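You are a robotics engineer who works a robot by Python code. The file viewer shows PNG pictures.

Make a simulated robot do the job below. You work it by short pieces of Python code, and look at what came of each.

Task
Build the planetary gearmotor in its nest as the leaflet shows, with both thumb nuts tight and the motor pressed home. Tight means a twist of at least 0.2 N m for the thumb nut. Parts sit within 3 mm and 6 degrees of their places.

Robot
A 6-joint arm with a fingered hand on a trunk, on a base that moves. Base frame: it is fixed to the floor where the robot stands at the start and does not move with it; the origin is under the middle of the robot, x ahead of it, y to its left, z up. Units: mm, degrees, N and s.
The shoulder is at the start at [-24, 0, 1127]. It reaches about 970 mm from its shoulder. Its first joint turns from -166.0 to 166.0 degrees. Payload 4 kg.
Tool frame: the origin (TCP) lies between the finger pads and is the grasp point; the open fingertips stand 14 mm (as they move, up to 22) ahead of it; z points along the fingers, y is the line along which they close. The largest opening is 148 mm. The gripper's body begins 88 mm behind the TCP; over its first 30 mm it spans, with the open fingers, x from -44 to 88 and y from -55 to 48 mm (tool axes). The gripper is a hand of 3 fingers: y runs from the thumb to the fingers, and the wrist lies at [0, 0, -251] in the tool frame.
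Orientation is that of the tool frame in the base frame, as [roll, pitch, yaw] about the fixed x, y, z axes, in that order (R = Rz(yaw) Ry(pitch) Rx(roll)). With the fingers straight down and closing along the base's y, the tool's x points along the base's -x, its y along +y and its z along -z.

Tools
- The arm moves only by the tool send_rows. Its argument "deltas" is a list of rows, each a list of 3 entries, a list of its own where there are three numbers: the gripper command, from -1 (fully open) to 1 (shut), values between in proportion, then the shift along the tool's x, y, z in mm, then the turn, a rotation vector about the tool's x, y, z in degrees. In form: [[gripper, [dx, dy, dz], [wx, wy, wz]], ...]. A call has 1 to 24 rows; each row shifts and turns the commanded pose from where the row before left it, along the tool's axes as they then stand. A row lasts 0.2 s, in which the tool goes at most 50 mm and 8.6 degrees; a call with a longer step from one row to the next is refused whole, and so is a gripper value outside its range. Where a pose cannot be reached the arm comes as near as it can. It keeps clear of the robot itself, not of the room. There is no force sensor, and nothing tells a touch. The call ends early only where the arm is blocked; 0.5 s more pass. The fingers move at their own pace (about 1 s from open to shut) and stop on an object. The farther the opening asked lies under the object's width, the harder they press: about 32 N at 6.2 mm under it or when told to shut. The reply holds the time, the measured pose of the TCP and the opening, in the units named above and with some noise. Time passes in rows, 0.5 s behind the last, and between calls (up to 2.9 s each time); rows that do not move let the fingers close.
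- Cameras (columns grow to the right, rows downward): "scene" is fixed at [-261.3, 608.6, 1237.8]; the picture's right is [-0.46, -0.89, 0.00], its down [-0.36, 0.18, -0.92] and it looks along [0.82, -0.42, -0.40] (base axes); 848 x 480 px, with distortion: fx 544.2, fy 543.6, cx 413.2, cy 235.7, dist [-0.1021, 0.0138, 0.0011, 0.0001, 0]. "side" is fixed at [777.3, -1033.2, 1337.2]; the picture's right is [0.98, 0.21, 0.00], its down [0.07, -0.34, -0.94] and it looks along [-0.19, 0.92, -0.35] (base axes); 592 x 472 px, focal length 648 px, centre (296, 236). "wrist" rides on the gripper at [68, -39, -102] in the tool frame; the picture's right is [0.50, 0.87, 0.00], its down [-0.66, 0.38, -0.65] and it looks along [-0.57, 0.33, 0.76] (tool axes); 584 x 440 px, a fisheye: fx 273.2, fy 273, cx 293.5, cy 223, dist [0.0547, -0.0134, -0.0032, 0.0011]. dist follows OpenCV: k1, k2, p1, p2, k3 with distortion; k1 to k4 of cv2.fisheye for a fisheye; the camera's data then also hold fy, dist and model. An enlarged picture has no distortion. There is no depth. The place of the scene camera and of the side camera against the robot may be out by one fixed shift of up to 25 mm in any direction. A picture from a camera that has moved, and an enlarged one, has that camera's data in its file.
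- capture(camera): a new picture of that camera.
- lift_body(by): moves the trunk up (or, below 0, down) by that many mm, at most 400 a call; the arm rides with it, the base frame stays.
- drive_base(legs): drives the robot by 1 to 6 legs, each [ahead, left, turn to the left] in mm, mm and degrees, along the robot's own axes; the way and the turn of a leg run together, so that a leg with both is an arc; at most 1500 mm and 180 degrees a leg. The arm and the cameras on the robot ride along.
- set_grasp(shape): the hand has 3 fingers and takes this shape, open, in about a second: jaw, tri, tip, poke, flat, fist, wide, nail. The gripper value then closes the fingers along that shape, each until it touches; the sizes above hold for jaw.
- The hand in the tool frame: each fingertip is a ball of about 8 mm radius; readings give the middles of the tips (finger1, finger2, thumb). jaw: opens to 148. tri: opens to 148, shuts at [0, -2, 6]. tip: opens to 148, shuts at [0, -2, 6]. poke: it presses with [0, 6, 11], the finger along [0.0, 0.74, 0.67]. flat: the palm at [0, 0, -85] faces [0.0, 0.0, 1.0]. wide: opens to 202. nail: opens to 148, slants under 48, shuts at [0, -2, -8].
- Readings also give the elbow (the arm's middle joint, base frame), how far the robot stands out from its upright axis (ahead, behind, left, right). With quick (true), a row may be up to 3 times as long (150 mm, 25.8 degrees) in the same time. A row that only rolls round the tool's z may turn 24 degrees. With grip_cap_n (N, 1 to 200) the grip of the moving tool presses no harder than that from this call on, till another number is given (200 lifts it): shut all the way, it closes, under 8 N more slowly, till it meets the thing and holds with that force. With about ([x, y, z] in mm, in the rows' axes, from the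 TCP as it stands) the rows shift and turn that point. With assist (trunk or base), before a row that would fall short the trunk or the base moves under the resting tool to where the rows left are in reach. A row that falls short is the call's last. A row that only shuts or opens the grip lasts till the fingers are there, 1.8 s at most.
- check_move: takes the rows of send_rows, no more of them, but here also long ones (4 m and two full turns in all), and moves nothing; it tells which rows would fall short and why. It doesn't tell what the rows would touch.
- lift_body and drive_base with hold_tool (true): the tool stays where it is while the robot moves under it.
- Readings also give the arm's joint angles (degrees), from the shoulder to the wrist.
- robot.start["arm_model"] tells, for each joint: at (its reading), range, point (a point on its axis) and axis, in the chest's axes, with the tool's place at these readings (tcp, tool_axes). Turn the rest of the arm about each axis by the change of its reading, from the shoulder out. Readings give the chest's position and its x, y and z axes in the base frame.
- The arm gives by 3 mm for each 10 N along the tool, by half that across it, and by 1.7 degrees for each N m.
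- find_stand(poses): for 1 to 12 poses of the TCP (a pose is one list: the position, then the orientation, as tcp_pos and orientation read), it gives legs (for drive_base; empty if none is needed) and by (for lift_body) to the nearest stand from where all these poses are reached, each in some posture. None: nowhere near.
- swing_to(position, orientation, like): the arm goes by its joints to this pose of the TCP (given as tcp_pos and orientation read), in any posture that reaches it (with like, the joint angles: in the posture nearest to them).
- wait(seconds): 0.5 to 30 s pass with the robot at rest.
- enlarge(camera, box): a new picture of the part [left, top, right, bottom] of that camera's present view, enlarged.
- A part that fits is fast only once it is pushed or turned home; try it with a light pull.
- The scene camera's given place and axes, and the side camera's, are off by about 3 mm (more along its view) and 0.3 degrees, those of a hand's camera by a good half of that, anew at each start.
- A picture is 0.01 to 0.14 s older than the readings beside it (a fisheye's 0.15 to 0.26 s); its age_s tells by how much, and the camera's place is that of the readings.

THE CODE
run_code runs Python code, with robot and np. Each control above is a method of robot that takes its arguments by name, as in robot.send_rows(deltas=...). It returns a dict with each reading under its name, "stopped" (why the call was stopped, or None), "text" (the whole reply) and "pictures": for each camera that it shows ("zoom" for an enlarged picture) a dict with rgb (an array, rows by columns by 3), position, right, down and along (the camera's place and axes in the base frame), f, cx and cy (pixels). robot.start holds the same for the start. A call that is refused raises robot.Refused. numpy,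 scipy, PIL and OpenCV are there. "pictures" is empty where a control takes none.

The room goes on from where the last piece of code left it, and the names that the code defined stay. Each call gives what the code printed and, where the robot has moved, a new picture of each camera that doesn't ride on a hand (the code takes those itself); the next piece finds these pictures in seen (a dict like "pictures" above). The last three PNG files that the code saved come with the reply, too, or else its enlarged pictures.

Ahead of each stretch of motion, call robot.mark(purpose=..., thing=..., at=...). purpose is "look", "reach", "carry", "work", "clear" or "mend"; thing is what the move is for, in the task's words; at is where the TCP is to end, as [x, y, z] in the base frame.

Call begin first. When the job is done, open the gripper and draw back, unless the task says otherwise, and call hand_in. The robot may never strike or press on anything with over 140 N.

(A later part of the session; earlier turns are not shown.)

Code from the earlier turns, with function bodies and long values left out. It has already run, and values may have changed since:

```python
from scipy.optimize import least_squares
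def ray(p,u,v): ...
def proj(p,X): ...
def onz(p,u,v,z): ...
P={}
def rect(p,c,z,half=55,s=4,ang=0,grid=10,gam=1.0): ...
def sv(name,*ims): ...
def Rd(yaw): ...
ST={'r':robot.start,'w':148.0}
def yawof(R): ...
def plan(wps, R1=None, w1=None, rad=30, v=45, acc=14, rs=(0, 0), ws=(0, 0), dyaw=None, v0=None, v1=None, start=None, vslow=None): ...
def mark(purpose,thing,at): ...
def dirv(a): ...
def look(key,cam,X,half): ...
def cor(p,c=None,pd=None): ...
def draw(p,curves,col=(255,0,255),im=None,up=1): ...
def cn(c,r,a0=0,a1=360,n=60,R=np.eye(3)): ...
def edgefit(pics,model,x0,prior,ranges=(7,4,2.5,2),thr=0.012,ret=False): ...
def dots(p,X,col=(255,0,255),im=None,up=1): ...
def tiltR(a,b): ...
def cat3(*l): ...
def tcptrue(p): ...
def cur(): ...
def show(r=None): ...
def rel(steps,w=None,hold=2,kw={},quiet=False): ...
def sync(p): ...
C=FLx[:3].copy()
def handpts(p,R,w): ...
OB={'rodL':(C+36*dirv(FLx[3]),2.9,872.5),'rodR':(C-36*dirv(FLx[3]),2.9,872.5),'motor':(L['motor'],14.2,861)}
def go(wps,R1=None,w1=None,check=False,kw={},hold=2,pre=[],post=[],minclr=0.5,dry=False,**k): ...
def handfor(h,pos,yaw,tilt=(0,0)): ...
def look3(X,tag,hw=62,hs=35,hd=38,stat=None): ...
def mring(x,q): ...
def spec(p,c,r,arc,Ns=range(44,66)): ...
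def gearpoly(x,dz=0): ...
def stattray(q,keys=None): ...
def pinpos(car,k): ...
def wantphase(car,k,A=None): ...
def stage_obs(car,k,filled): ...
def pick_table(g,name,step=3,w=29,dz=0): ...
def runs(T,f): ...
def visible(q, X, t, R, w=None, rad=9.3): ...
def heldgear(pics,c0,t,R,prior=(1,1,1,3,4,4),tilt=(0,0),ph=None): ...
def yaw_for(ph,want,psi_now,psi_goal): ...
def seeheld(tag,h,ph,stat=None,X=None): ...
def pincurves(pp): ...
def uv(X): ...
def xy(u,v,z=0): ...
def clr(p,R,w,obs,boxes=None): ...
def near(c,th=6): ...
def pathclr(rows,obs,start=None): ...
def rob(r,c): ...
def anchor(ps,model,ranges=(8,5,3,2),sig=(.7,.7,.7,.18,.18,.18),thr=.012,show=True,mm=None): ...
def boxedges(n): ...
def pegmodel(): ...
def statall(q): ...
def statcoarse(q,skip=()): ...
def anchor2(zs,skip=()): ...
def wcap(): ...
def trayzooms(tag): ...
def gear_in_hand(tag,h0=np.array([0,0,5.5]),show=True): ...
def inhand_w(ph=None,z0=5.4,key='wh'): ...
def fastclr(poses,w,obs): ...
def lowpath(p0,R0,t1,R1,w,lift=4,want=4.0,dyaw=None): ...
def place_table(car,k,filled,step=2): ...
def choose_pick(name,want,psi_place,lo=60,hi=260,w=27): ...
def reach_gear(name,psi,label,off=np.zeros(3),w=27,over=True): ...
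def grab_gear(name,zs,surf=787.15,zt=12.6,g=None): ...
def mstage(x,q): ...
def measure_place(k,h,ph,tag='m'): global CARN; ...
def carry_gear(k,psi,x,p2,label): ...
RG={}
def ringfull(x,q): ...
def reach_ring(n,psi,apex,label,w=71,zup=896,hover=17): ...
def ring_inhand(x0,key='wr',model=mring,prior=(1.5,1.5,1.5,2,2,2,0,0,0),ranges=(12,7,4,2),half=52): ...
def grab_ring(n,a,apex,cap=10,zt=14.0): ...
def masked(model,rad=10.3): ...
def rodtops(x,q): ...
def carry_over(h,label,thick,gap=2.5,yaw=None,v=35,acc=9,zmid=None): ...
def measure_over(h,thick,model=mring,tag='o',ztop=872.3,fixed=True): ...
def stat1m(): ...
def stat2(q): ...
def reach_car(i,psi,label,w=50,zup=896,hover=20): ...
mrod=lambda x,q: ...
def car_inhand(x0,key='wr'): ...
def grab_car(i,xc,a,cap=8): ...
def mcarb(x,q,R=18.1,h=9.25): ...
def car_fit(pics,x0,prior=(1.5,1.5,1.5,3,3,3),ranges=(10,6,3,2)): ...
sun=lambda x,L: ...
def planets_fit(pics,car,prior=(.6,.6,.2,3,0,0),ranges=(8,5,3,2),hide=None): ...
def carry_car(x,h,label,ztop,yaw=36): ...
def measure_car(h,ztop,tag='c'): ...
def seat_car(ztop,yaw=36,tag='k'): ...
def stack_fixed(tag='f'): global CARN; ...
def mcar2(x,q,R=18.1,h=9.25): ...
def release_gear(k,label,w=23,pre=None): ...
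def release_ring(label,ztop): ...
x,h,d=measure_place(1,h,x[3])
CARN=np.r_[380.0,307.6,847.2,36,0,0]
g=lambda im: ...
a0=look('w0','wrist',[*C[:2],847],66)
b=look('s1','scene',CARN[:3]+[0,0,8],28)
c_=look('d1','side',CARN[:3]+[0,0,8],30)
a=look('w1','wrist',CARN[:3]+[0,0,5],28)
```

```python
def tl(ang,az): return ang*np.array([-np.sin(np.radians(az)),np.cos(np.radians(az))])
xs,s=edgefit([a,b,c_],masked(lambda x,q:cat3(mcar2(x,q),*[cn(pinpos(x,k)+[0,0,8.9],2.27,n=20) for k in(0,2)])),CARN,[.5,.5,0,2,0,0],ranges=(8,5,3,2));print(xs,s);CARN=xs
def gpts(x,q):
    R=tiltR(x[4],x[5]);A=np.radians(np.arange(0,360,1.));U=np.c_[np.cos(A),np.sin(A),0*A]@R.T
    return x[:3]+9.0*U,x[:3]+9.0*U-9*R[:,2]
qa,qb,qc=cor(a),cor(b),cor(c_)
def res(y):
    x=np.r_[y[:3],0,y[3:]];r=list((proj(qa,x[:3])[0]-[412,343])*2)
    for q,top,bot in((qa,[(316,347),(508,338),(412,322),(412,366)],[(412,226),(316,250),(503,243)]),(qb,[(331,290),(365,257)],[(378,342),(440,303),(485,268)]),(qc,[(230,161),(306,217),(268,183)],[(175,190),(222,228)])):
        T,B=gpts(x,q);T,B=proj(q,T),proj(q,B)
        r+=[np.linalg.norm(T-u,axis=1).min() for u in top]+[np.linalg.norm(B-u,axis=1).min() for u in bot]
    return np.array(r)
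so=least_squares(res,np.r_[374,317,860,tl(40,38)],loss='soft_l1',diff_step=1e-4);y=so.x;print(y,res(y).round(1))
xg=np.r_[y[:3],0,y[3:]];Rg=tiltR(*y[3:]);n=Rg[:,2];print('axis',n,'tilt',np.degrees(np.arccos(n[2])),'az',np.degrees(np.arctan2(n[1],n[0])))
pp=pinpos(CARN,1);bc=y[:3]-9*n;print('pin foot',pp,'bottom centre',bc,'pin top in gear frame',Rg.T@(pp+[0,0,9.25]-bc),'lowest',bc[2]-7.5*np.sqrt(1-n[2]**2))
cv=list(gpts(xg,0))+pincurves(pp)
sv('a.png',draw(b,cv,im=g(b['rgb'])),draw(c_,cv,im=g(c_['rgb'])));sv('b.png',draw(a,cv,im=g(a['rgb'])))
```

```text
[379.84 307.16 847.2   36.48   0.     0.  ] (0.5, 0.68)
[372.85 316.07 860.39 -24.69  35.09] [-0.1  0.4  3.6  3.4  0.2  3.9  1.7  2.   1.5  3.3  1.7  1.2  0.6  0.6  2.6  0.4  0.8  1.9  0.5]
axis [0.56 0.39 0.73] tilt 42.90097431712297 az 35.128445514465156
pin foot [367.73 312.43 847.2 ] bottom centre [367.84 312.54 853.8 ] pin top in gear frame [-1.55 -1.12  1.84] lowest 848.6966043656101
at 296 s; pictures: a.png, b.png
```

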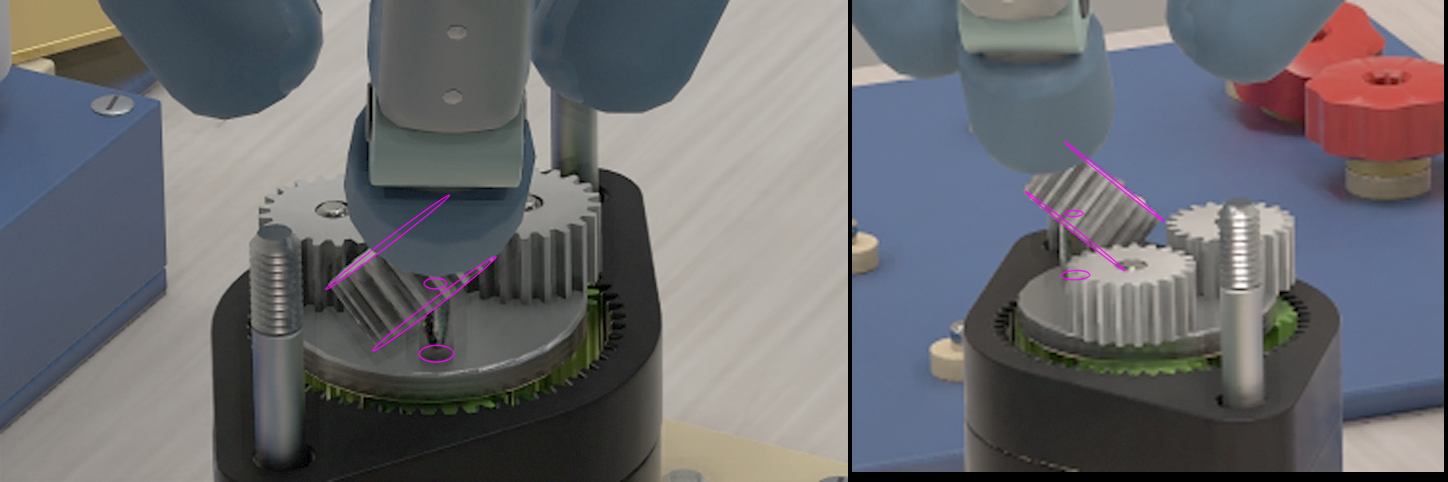

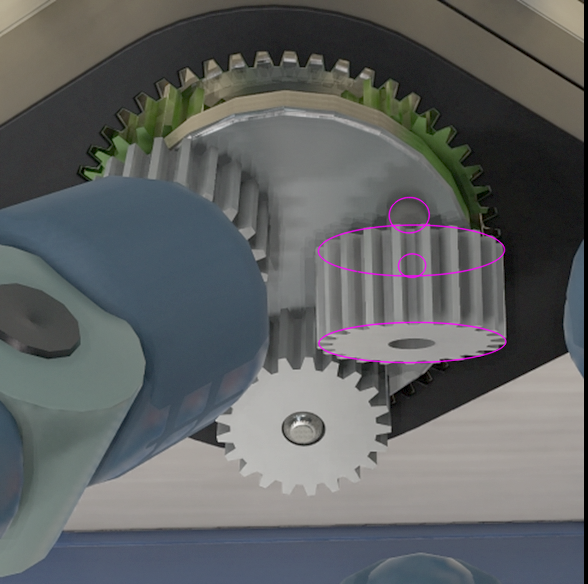

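```python
sync(a0);p,R=cur();AZ=35.2;psi=AZ+150
PIN=np.r_[(pp[:2]+bc[:2])/2,0]
def tcp_for_ball(r,zb,psi=psi,rt=22.9): return np.r_[(PIN+(r-rt)*dirv(AZ))[:2],zb+6.1]
tg=tcp_for_ball(11,870.3);print(p,tg)
mark('mend','white planet gear 3',tcp_for_ball(0,870.3))
go([tg],Rd(psi),None,v=5,acc=3,minclr=1)
def lookfix(tag='1'):
    wcap();a0=look('w0','wrist',[*C[:2],847],70);anchor(a0,stat2,ranges=(10,6,3,2));ST['true']=t,R=tcptrue(a0)
    b=look('s'+tag,'scene',CARN[:3]+[0,0,10],28);c_=look('d'+tag,'side',CARN[:3]+[0,0,10],30);a=look('w'+tag,'wrist',PIN+[0,0,860],22)
    B=t+R@np.array([-19.8,11.45,6.1]);print('ball: r',(B-PIN)@dirv(AZ),'lat',(B-PIN)@dirv(AZ+90),'z',B[2])
    def sil(p):
        q=cor(p);d=B-q['position'];d/=np.linalg.norm(d);u=np.cross(d,[0,0,1.]);u/=np.linalg.norm(u);v=np.cross(d,u);A=np.radians(np.arange(0,361,6.))[:,None];return [B+8*(np.cos(A)*u+np.sin(A)*v)]
    cv=list(gpts(xg,0))
    sv('a.png',draw(b,cv+sil(b),im=g(b['rgb'])),draw(c_,cv+sil(c_),im=g(c_['rgb'])));sv('b.png',draw(a,cv+sil(a),im=g(a['rgb'])));return a,b,c_
a,b,c_=lookfix()
```

```text
[368.63 312.09 888.27] [358.06 305.63 876.4 ]
clearance {}
7 rows; t 297.0 cmd [358.06 305.63 876.4 ] 185.2 read-cmd [-1.36 -1.03  0.2 ] [ 0.56  0.45 -0.  ] w 29.8 tips [[20.6, 10.9, 5.2], [-20.6, 9.9, 6.7], [-0.5, -22.5, 5.9]] q7 -30.5
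anchor: n 146 in 0.71 true-cmd [ 0.12 -0.64  0.42] [0.39 0.06 0.05]
ball: r 10.721309210528144 lat -0.519233579561346 z 870.7904832299729
at 297 s; pictures: scene, side, a.png, b.png
```

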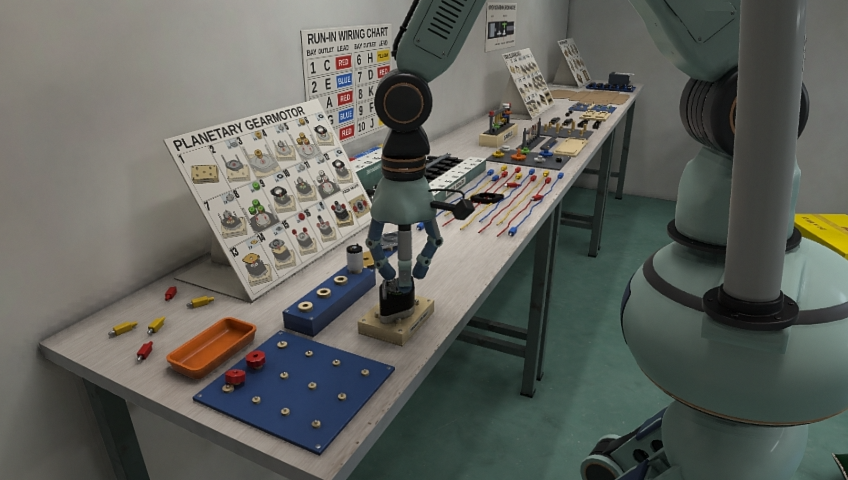

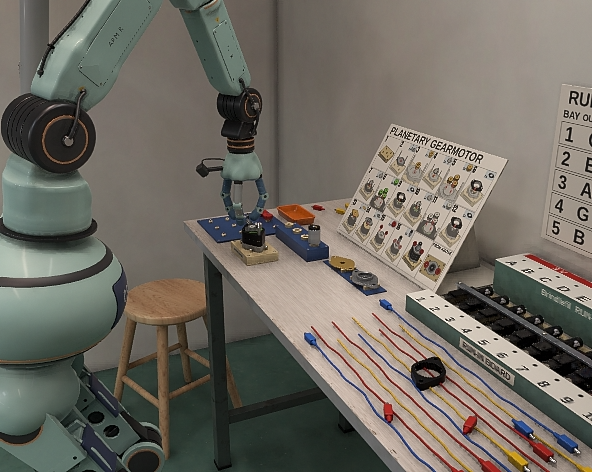

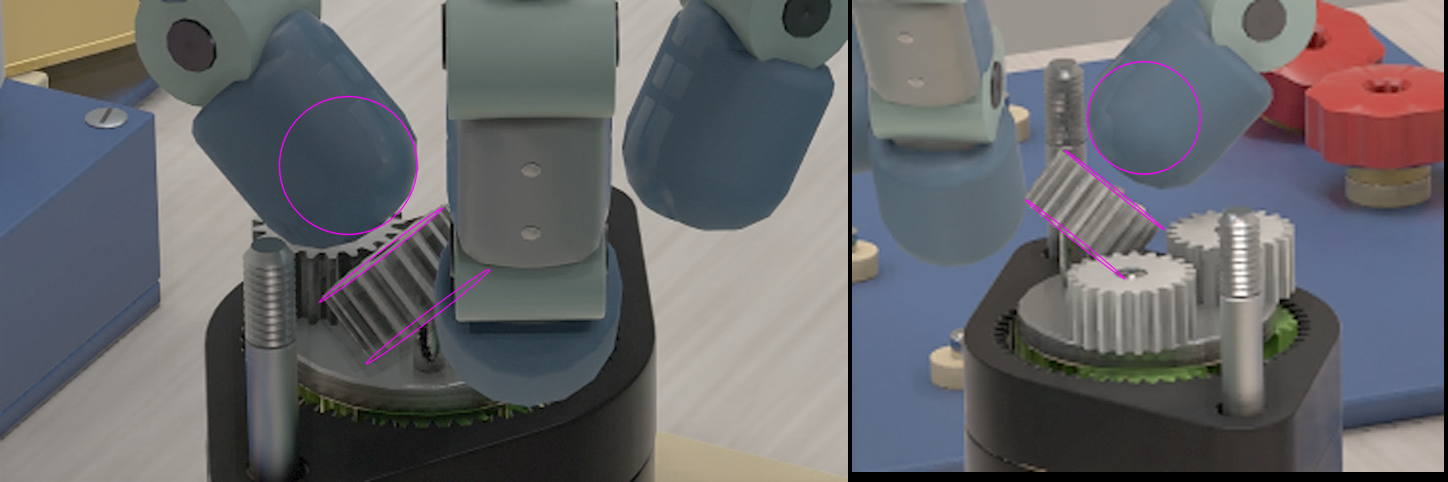

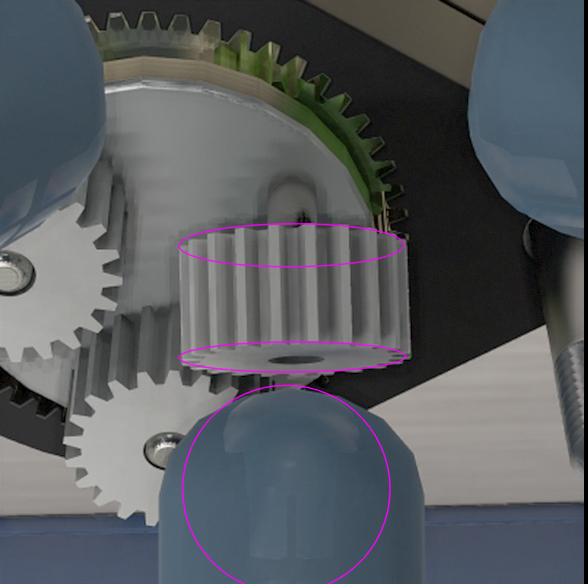

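```python
u=-dirv(AZ);v=dirv(AZ+90)
rel([tuple(2*u+.4*v),tuple(1.5*u),tuple(1.5*u),tuple(1.3*u)])
a,b,c_=lookfix()
```

```text
t 298.3 cmd [352.68 302.32 876.4 ] 185.2 read-cmd [-1.58 -0.02  0.8 ] [ 0.56  0.45 -0.  ] w 29.8 tips [[20.6, 10.9, 5.2], [-19.4, 11.9, 6.3], [-0.5, -22.5, 5.9]] q7 -29.9
anchor: n 141 in 0.65 true-cmd [ 0.09 -0.41  0.65] [0.38 0.09 0.01]
ball: r 4.523384594746783 lat 0.0689317567786039 z 871.0091393939022
at 298 s; pictures: scene, side, a.png, b.png
```

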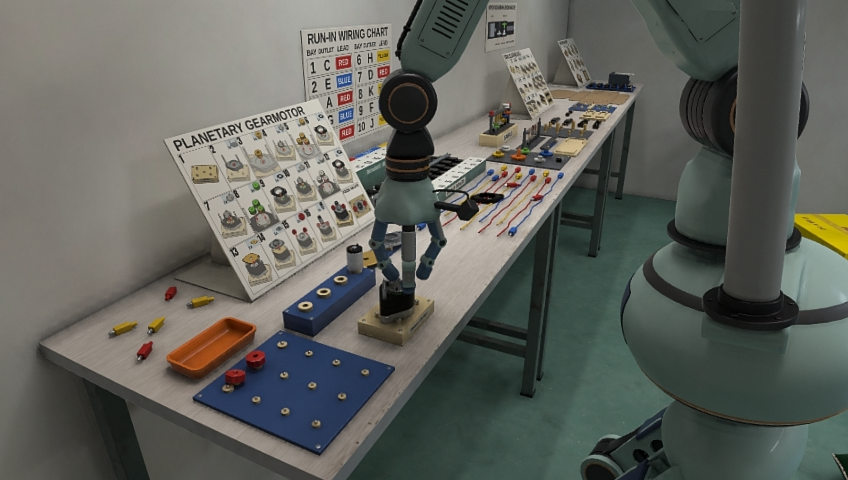

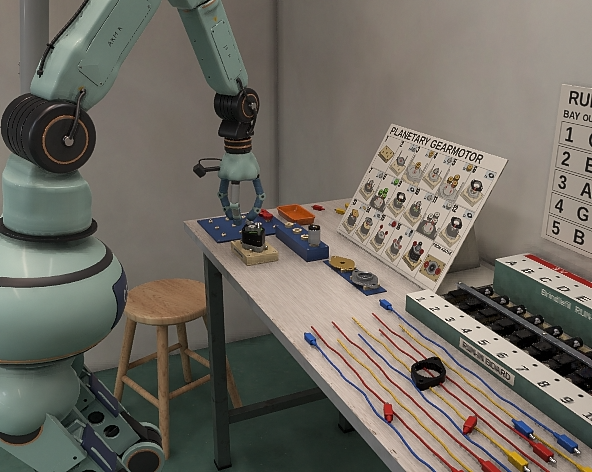

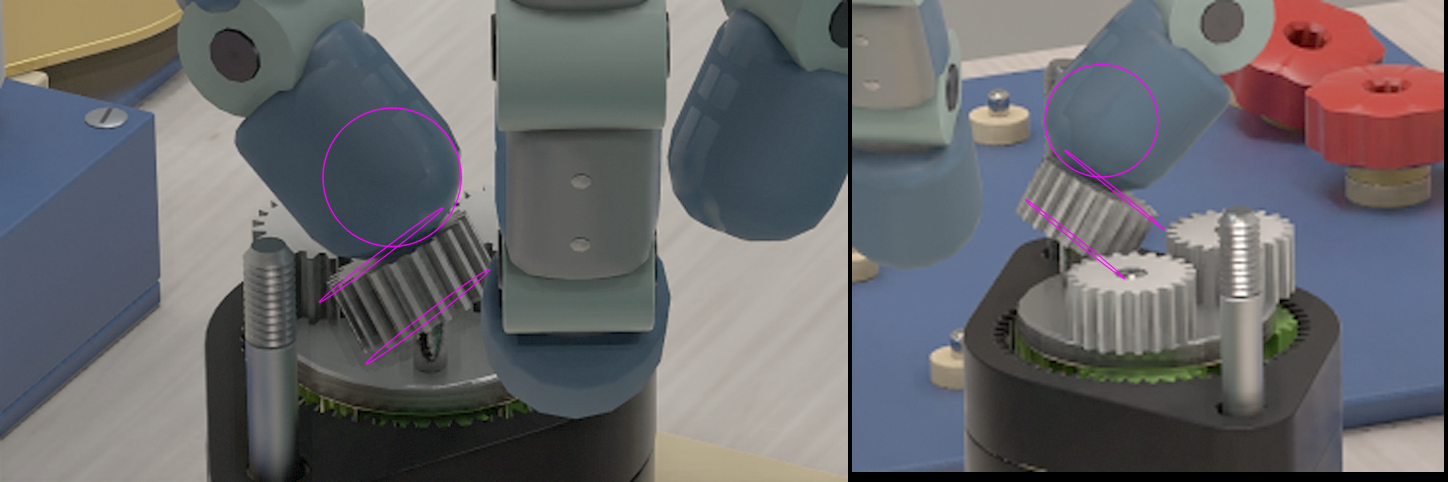

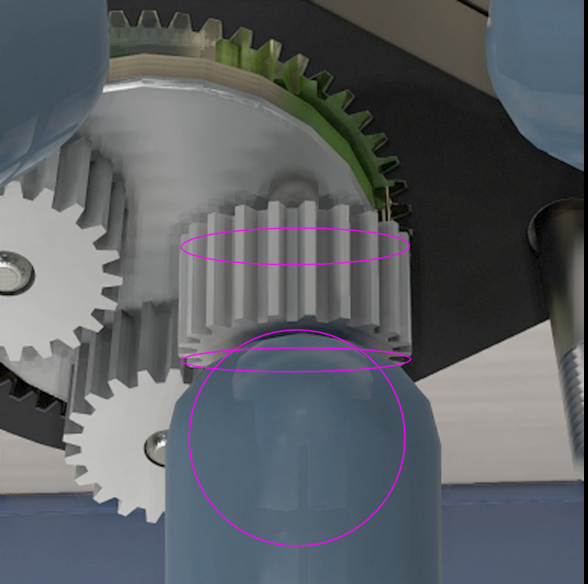

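```python
dz=np.array([0,0,-.25])
rel([tuple(1.3*u+dz),tuple(1.3*u+dz),tuple(1.2*u+dz),tuple(1.2*u)])
a,b,c_=lookfix()
```

```text
t 299.6 cmd [348.6  299.44 875.65] 185.2 read-cmd [-0.6  -1.14  1.25] [ 0.56  0.45 -0.  ] w 29.9 tips [[20.6, 10.9, 5.2], [-19.4, 11.9, 6.3], [-0.5, -22.5, 5.9]] q7 -29.4
anchor: n 164 in 0.64 true-cmd [ 0.41 -0.61  1.19] [0.37 0.12 0.05]
ball: r -0.330160184686715 lat -0.26015169690477236 z 870.788372138939
at 300 s; pictures: scene, side, a.png, b.png
```

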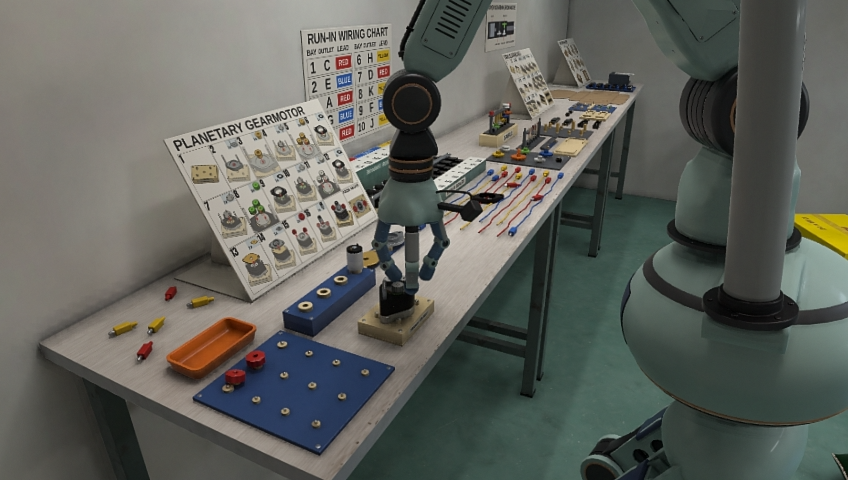

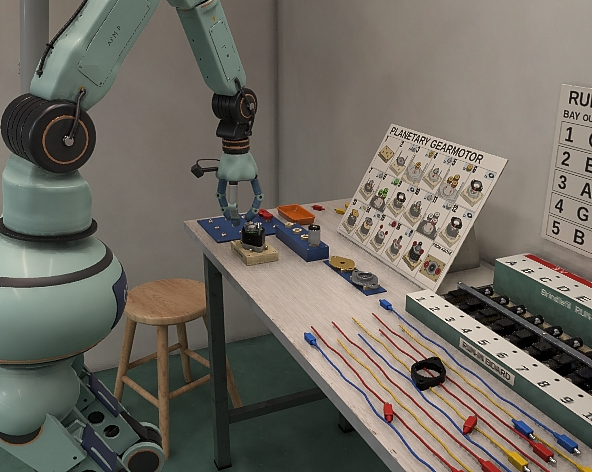

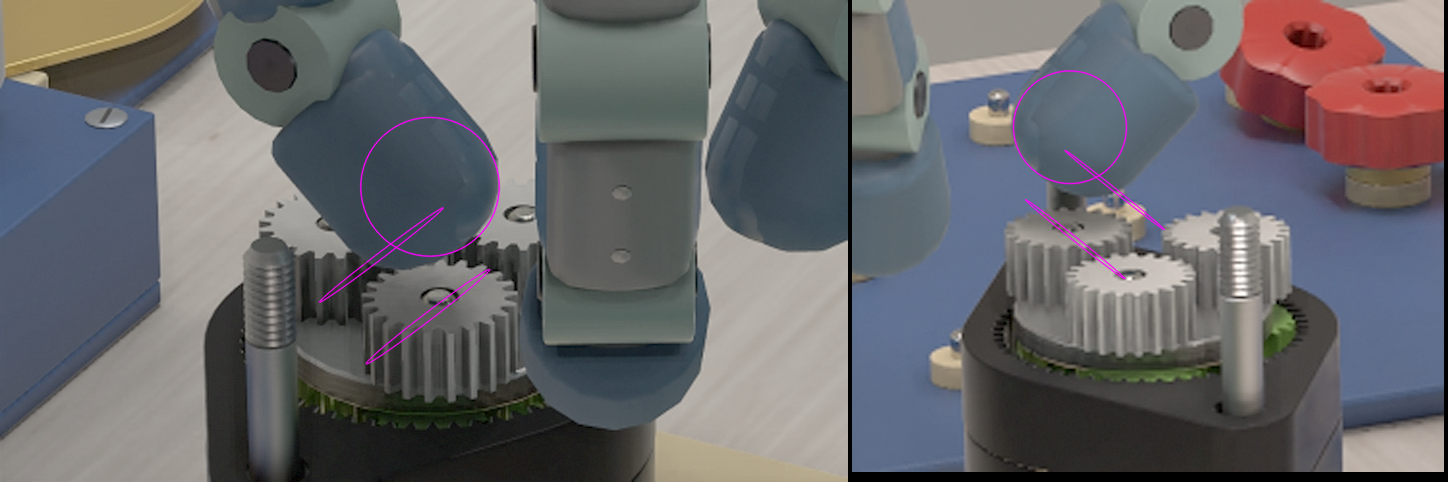

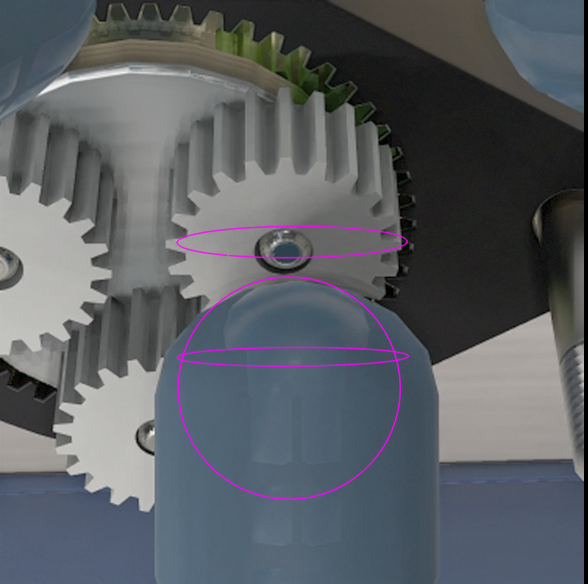

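```python
ST['filled']=[0,1,2]
aw=look('wpl','wrist',CARN[:3]+[0,0,9],28)
xs,s,mm_=planets_fit([aw],CARN,prior=(1,1,0,3,0,0),ranges=(12,7,4,2));print('wrist',xs,s)
xs_,s,mm2_=planets_fit([b,c_],xs,prior=(1,1,0,3,0,0),ranges=(5,3,2));print('fixed',xs_,s)
sv('a.png',dots(aw,mm_(xs,cor(aw))[0]),dots(c_,mm2_(xs_,cor(c_))[0]))
b=look('srC','scene',RG['C'][:3],60);c_=look('drC','side',RG['C'][:3],75)
xr,s=edgefit([b,c_],mring,np.r_[RG['C'][:2],794.6,RG['C'][3:]],[3,3,.5,4,0,0,0,0,0],ranges=(8,4,2));print(xr,s);RG['C']=xr
sv('b.png',rect(c_,xr[:2],784,half=75,s=4),dots(b,mring(xr,cor(b))[0]))
```

```text
wrist [379.71 306.86 847.2   38.07   0.     0.  ] (0.55, 0.42)
fixed [379.69 306.13 847.2   38.06   0.     0.  ] (0.54, 0.66)
[ 783.93 -133.08  795.25   73.4     0.      0.     26.8     7.8     3.3 ] (0.96, 0.25)
at 300 s; pictures: a.png, b.png
```

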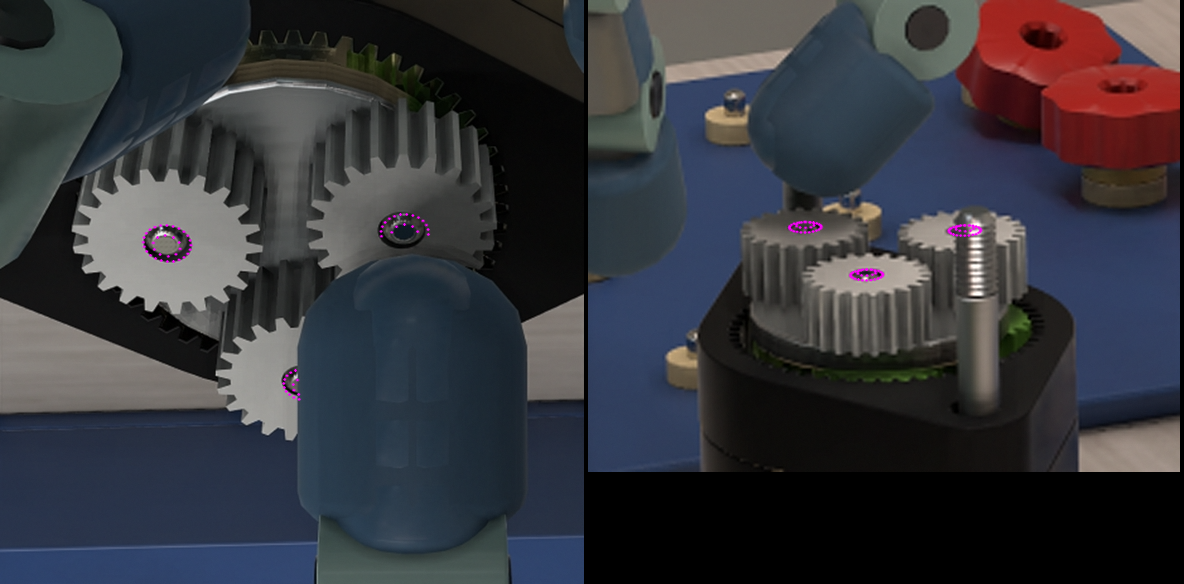

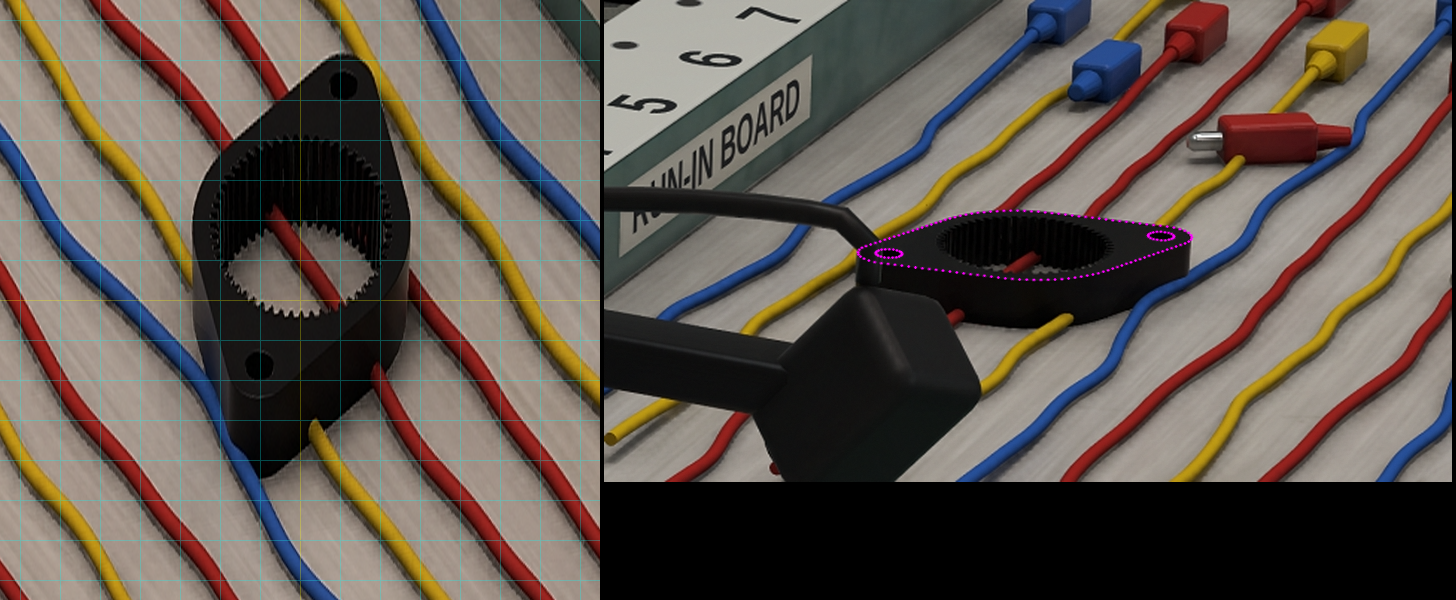

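```python
CARN=np.r_[379.7,306.5,847.2,38,0,0]
qb=cor(b);E0,E1=onz(qb,0,283,781),onz(qb,386,8,781);dE=(E1-E0)/np.linalg.norm(E1-E0);nE=np.cross(dE,[0,0,1.]);print(E0,E1,'dist',(RG['C'][:3]-E0)@nE,'az',np.degrees(np.arctan2(-nE[1],-nE[0])))
o_,d_=ray(qb,0,160);tt=((E0-o_)@nE)/(d_@nE);print('board top',o_+tt*d_)
RG['C'][2]=794.5
tg=np.r_[(RG['C'][:3]-2.2*dirv(163.4))[:2],795]
X,rad=handpts(tg,Rd(73.4),70);s_=np.sign((RG['C'][:3]-E0)@nE);zt=(o_+tt*d_)[2]
print('clear',(np.hypot(np.maximum(s_*(X-E0)@nE,0),np.maximum(X[:,2]-zt,0))-rad).min())
print(robot.find_stand(poses=[[*tg,180,0,73.4],[*(tg+[0,0,90]),180,0,73.4]])['text'])
```

```text
[842.37 -43.67 781.  ] [1002.26 -269.18  781.  ] dist 99.39294144068897 az 35.33723042478243
board top [841.45 -42.36 814.67]
clear 33.65046520629975
legs: [[75.0, -75.0, 0.0]]
by: 0.0
at 300 s; pictures: scene, side
```

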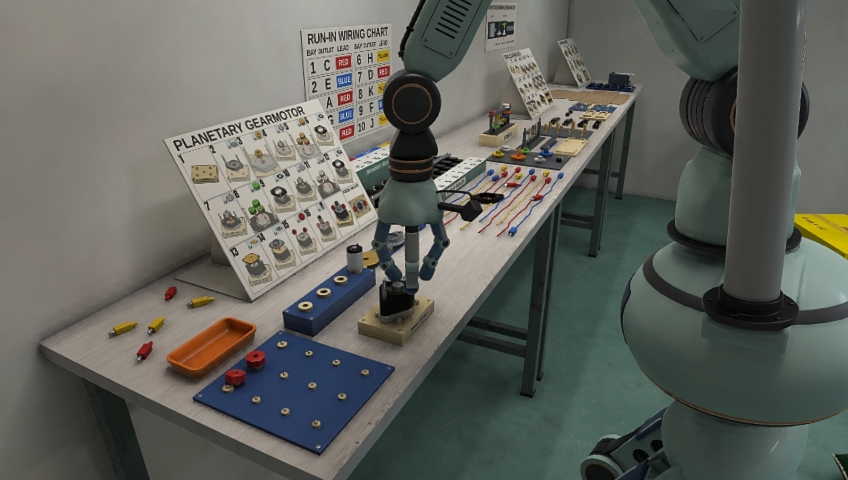

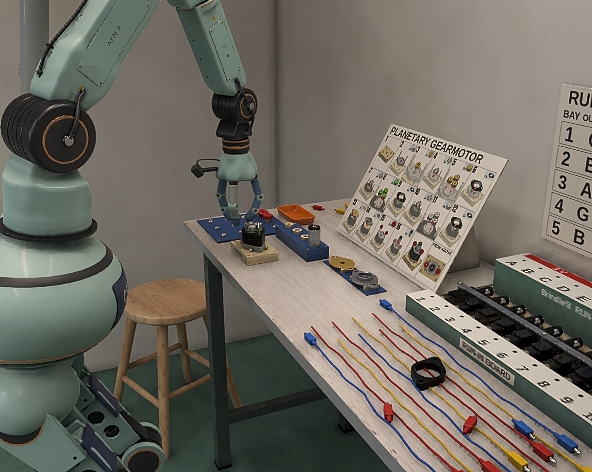

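```python
for psi_ in(73.4,133.4):
  for dz_ in(0,20,50,90):
    print(psi_,dz_,robot.find_stand(poses=[[*(tg+[0,0,dz_]),180,0,psi_]])['text'].replace('\n',' '))
p,R=cur()
rows,poses,_=plan([np.r_[p[:2],896],np.r_[tg[:2],860],tg],Rd(73.4),70,rad=[16,40],rs=(20,40));print(len(rows))
print(robot.check_move(deltas=rows[:24])['text'])
print(ST['r']['text'])
```

```text
73.4 0 legs: [[75.0, -75.0, 0.0]] by: 0.0
73.4 20 legs: [[75.0, -75.0, 0.0]] by: 0.0
73.4 50 legs: [[75.0, -75.0, 0.0]] by: 0.0
73.4 90 legs: [[75.0, -75.0, 0.0]] by: 0.0
133.4 0 legs: [[75.0, -75.0, 0.0]] by: 0.0
133.4 20 legs: [[75.0, -75.0, 0.0]] by: 0.0
133.4 50 legs: [[75.0, -75.0, 0.0]] by: 0.0
133.4 90 legs: [[75.0, -75.0, 0.0]] by: 0.0
20
every row is in reach
fingertips at the last pose, as now bent (base frame): [[799.0, -120.0, 786.0], [789.0, -158.0, 786.0], [761.0, -129.0, 786.0]]
time: 299.6
tcp_pos: [348.0, 298.3, 876.9]
orientation: [179.4, -0.4, -174.8]
width: 29.9
shape: jaw
fingertips: [[20.6, 10.9, 5.2], [-19.4, 11.9, 6.3], [-0.5, -22.5, 5.9]]
joint angles: [-33.5, 26.1, 0.0, 121.9, -8.3, 25.6, -29.4]
elbow: [270.0, 129.1, 1421.5]
joints allow a turn about the tool's z of: [200.0, -140.0]
trunk travel left (down, up): [-276.0, 41.0]
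robot x, y, heading: [149.1, -47.4, 25.1]
stands out: [389.0, 277.0, 334.0, 260.0]
chest position: [104.3, -70.2, 1129.9]
chest axes: [[0.8981, 0.4199, -0.1309], [-0.4236, 0.9059, 0.0], [0.1186, 0.0555, 0.9914]]
at 300 s; pictures: scene, side
```

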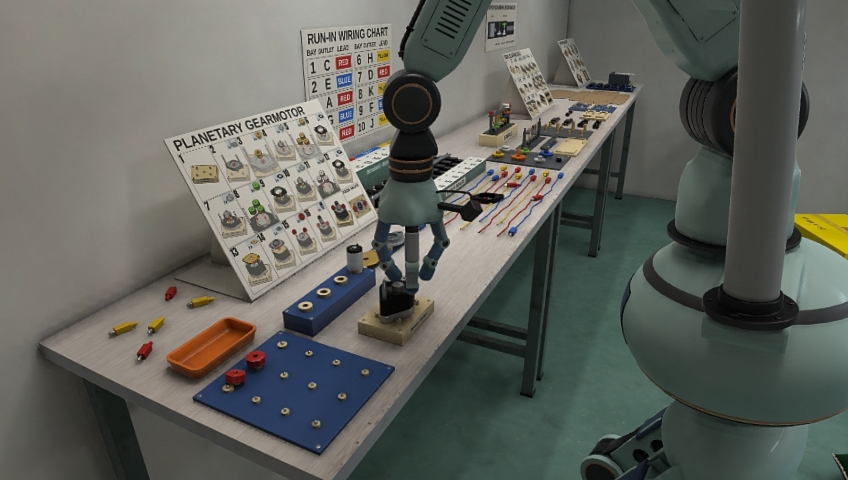

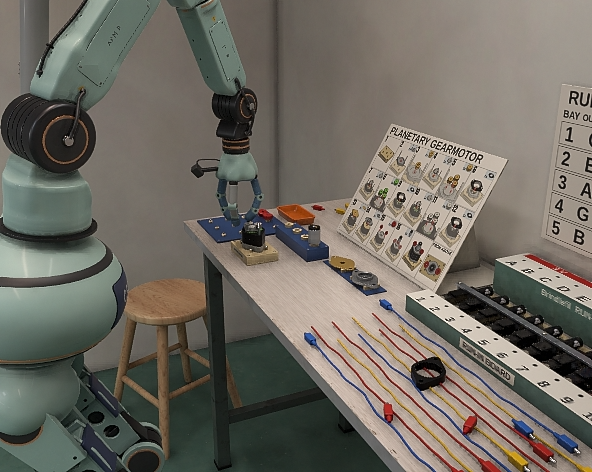

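```python
OB.pop('car3n',None);OB['flange']=(C.copy(),27,856.6)
a=reach_ring('C',73.4,163.4,'ring 3',w=69,zup=900,hover=19)
ST['true']=tcptrue(a)
mm=masked(mring);anchor(a,lambda q:mm(RG['C'],q),ranges=(16,8,4,2),sig=(1.5,1.5,1.5,.18,.18,.18))
xb,s=edgefit([a],mm,RG['C'],[1,1,0,2,0,0,0,0,0],ranges=(5,3,2));print(xb,s)
sv('a.png',dots(a,mm(xb,cor(a))[0]),ST['wv']['rgb'])
ST['z0']=28;xr_,xc_=stack_fixed()
b0,c0=P['sf'],P['df'];xs_,s,mm2_=planets_fit([b0,c0],CARN,prior=(1,1,0,3,0,0),ranges=(5,3,2));print('planets',xs_,s)
```

```text
clearance {}
22 rows; t 304.1 cmd [ 786.05 -133.7   814.49] 73.4 read-cmd [-2.05 -0.3  -2.79] [ 0.25  0.13 -0.2 ] w 67.5 tips [[35.9, 20.8, 5.6], [-35.8, 21.1, 5.9], [-0.3, -42.6, 5.8]] q7 7.3
anchor: n 156 in 0.89 true-cmd [-3.91 -1.46 -1.55] [ 0.08  0.23 -0.06]
[ 783.93 -133.06  794.5    73.31    0.      0.     26.8     7.8     3.3 ] (0.87, 0.23)
rods [380.89 306.7  816.82 125.64] (0.8, 0.3)
carrier [379.72 306.21 847.24  37.94] (0.5, 0.64)
planets [379.77 306.18 847.2   37.85   0.     0.  ] (0.68, 0.52)
at 304 s; pictures: scene, side, a.png, b.png
```

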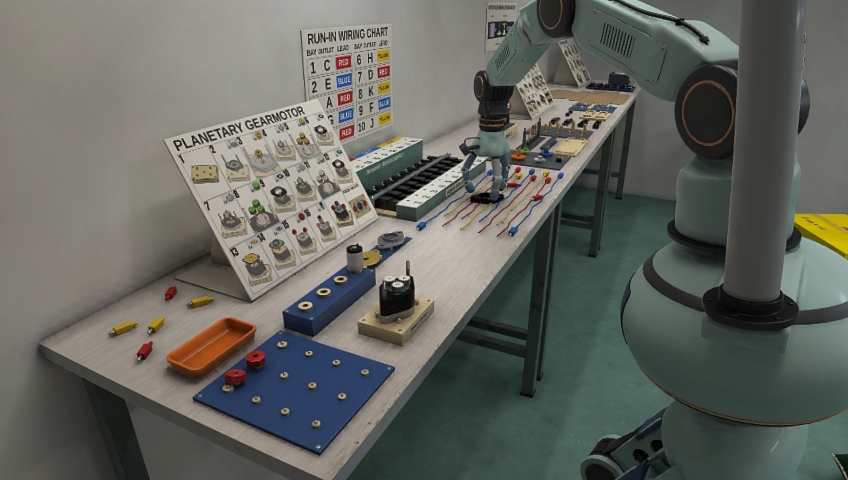

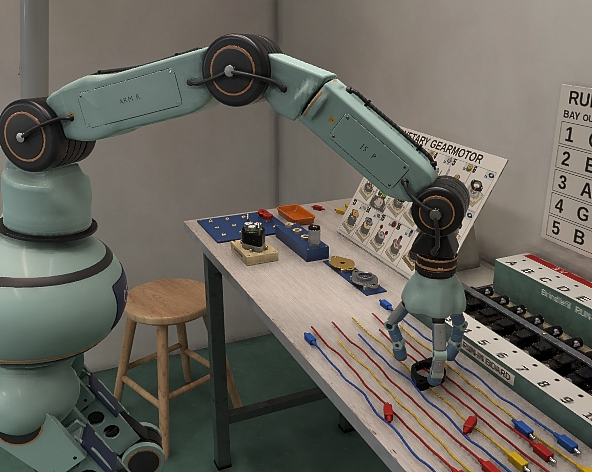

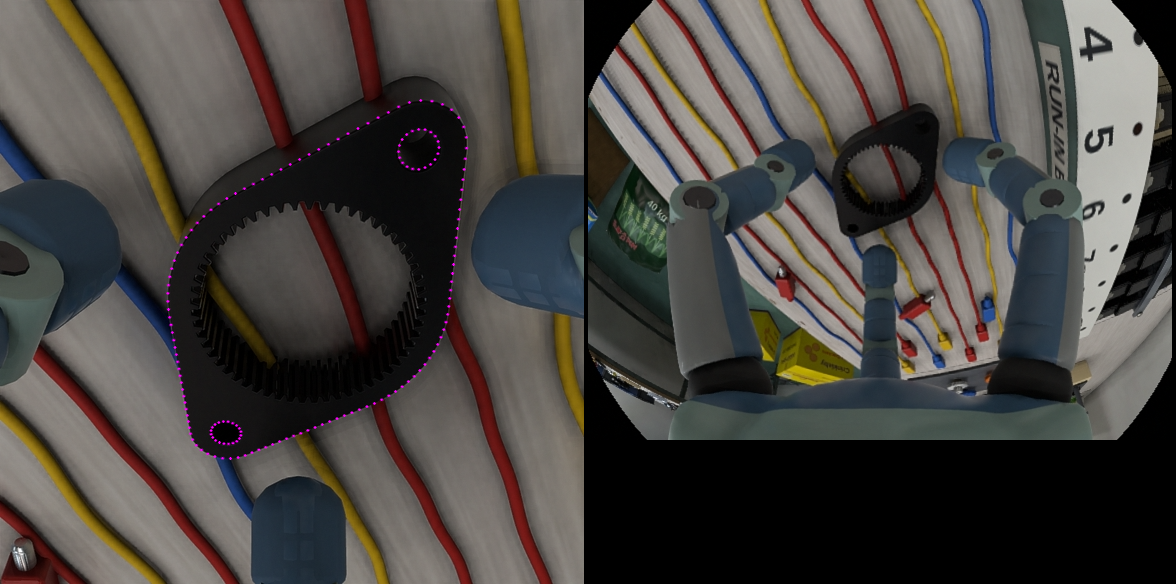

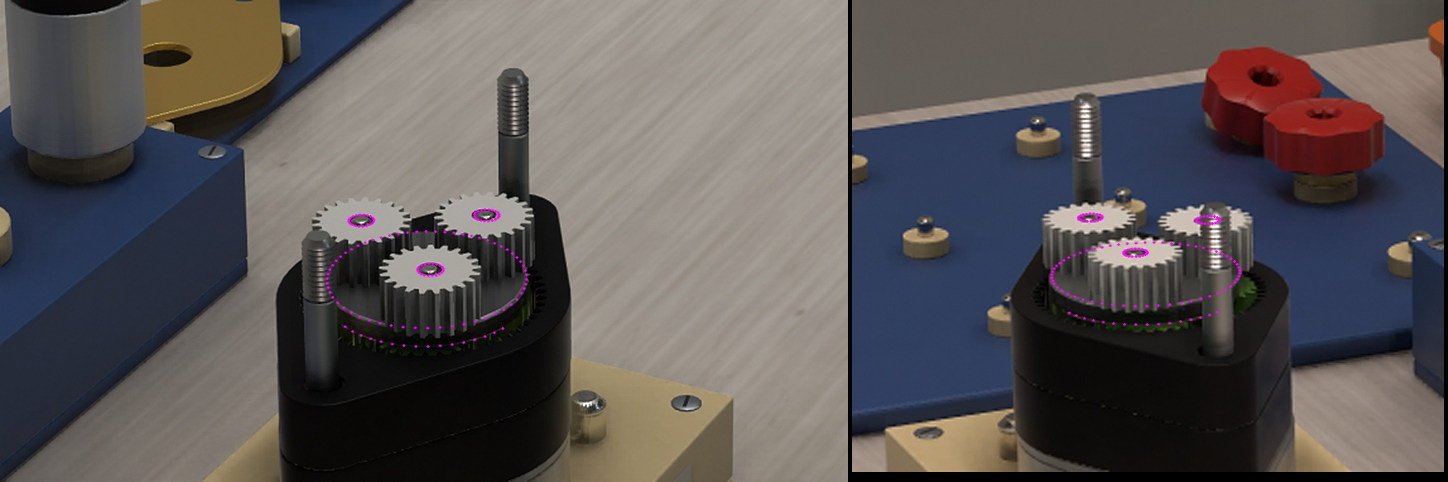

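```python
CARN[:4]=[379.75,306.25,847.2,37.9]
a,x,h,mm=grab_ring('C',a,163.4,zt=14.4)
c_=look('dp','side',x[:3],70)
sv('a.png',dots(a,mm(x,cor(a))[0]),dots(c_,mring(x,cor(c_))[0]))
```

```text
t 305.2 cmd [ 786.04 -133.71  795.4 ] 73.3 read-cmd [ 0.96  1.51 -0.4 ] [ 0.13 -0.19 -0.14] w 67.6 tips [[35.9, 20.8, 5.6], [-35.8, 21.1, 5.9], [-0.3, -42.6, 5.8]] q7 7.6
t 306.3 cmd [ 786.04 -133.71  795.4 ] 73.3 read-cmd [ 1.16  1.41 -0.6 ] [ 0.01 -0.25 -0.04] w 54.3 tips [[31.3, 18.3, 5.9], [-31.0, 17.4, 5.7], [-0.3, -33.5, 6.0]] q7 7.6
t 307.6 cmd [ 786.04 -133.71  804.4 ] 73.3 read-cmd [ 2.16  0.31 -1.4 ] [ 0.07 -0.06 -0.04] w 54.7 tips [[30.8, 17.9, 4.5], [-31.0, 18.3, 4.8], [-0.3, -33.5, 6.0]] q7 7.5
in hand [ 0.63 -3.11 -1.82] rot [ 0.96 -1.36  2.38] pose [ 785.23 -132.58  805.44   71.     -0.9     1.53] (0.42, 0.49)
at 308 s; pictures: scene, side, a.png
```

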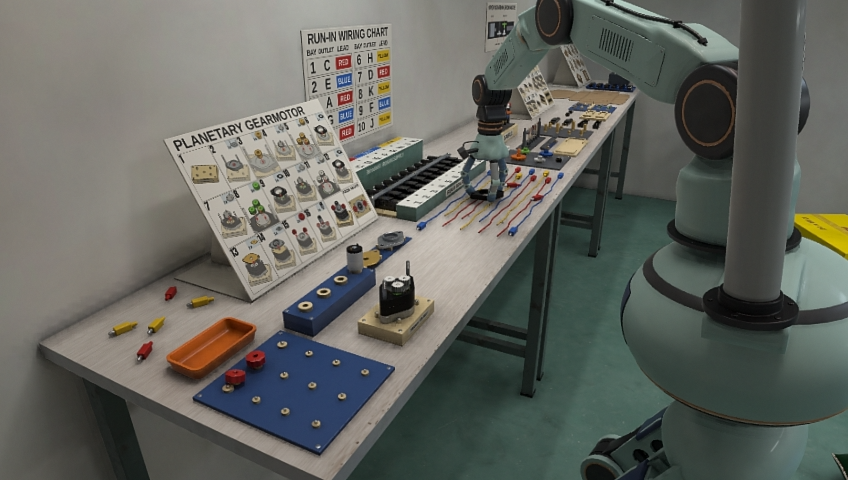

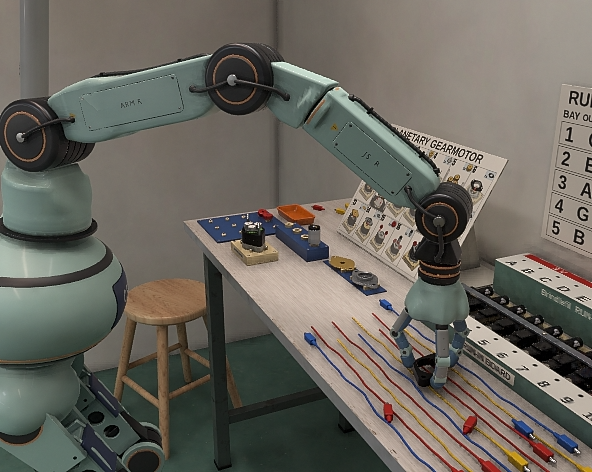

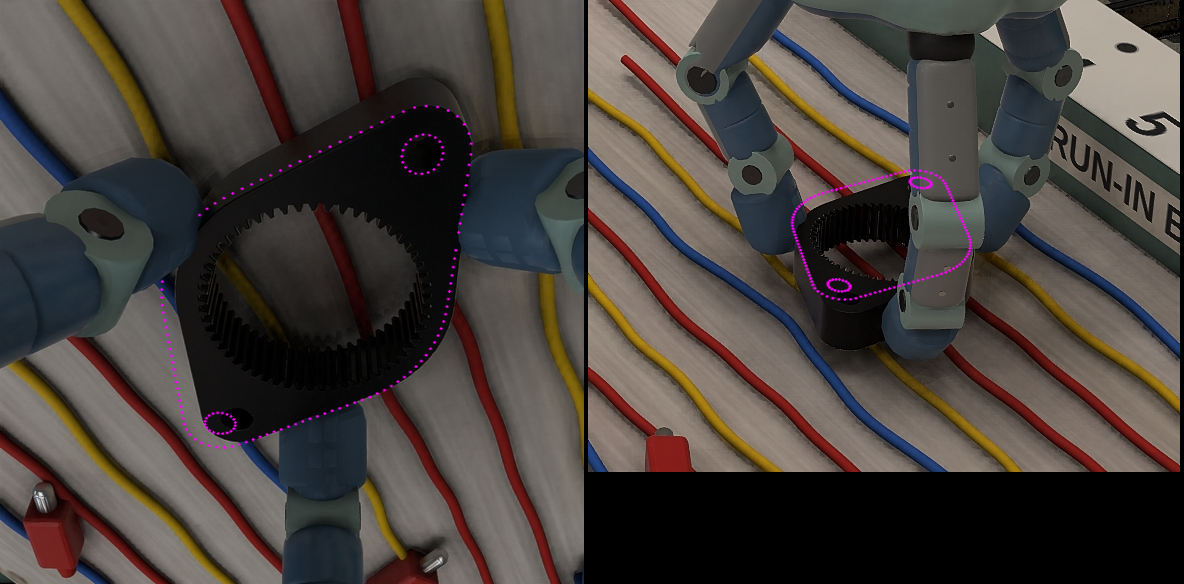

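```python
t,R=tcptrue(a);x0=np.r_[t+R@[0,-2,1.2],yawof(R),0,0,26.8,7.8,3.3]
a,x,h,mm=ring_inhand(x0,ranges=(9,6,4,2));sv('c.png',dots(a,mm(x,cor(a))[0]))
assert h[0][2]<3.2 and abs(h[0][1]+2)<2.5
ST['cmd']=(cur()[0]+[1.3,.9,-.6],cur()[1])
carry_over(h,'ring 3',13.4,gap=4,v=40)
xw,xf,h=measure_over(h,13.4)
```

```text
in hand [ 0.3  -0.97  0.68] rot [-0.29  0.23 -0.39] pose [ 787.18 -133.51  802.93   73.76    0.24   -0.15] (0.88, 0.19)
clearance {}
23 rows; t 312.3 cmd [381.86 307.01 890.39] 125.2 read-cmd [ 1.14 -1.41 -0.39] [ 0.04  0.17 -0.11] w 54.8 tips [[30.3, 17.0, 5.0], [-30.7, 17.4, 4.5], [-0.7, -34.4, 5.8]] q7 26.4
anchor: n 170 in 0.73 true-cmd [ 2.47 -2.47 -0.72] [-0.21  0.01 -0.03]
wrist [382.52 303.56 888.78 124.96  -0.13  -0.1 ] (0.88, 0.16) in hand [ 0.25 -2.04  0.91]
fixed [382.26 303.53 888.28 125.04   0.06  -0.1 ] (0.86, 0.26)
w hole-rod [array([ 1.97, -2.94,  2.97]), array([ 1.31, -3.41,  3.18])]
f hole-rod [array([ 1.67, -2.95,  2.58]), array([ 1.1 , -3.36,  2.59])]
at 312 s; pictures: scene, side, c.png, a.png, b.png
```

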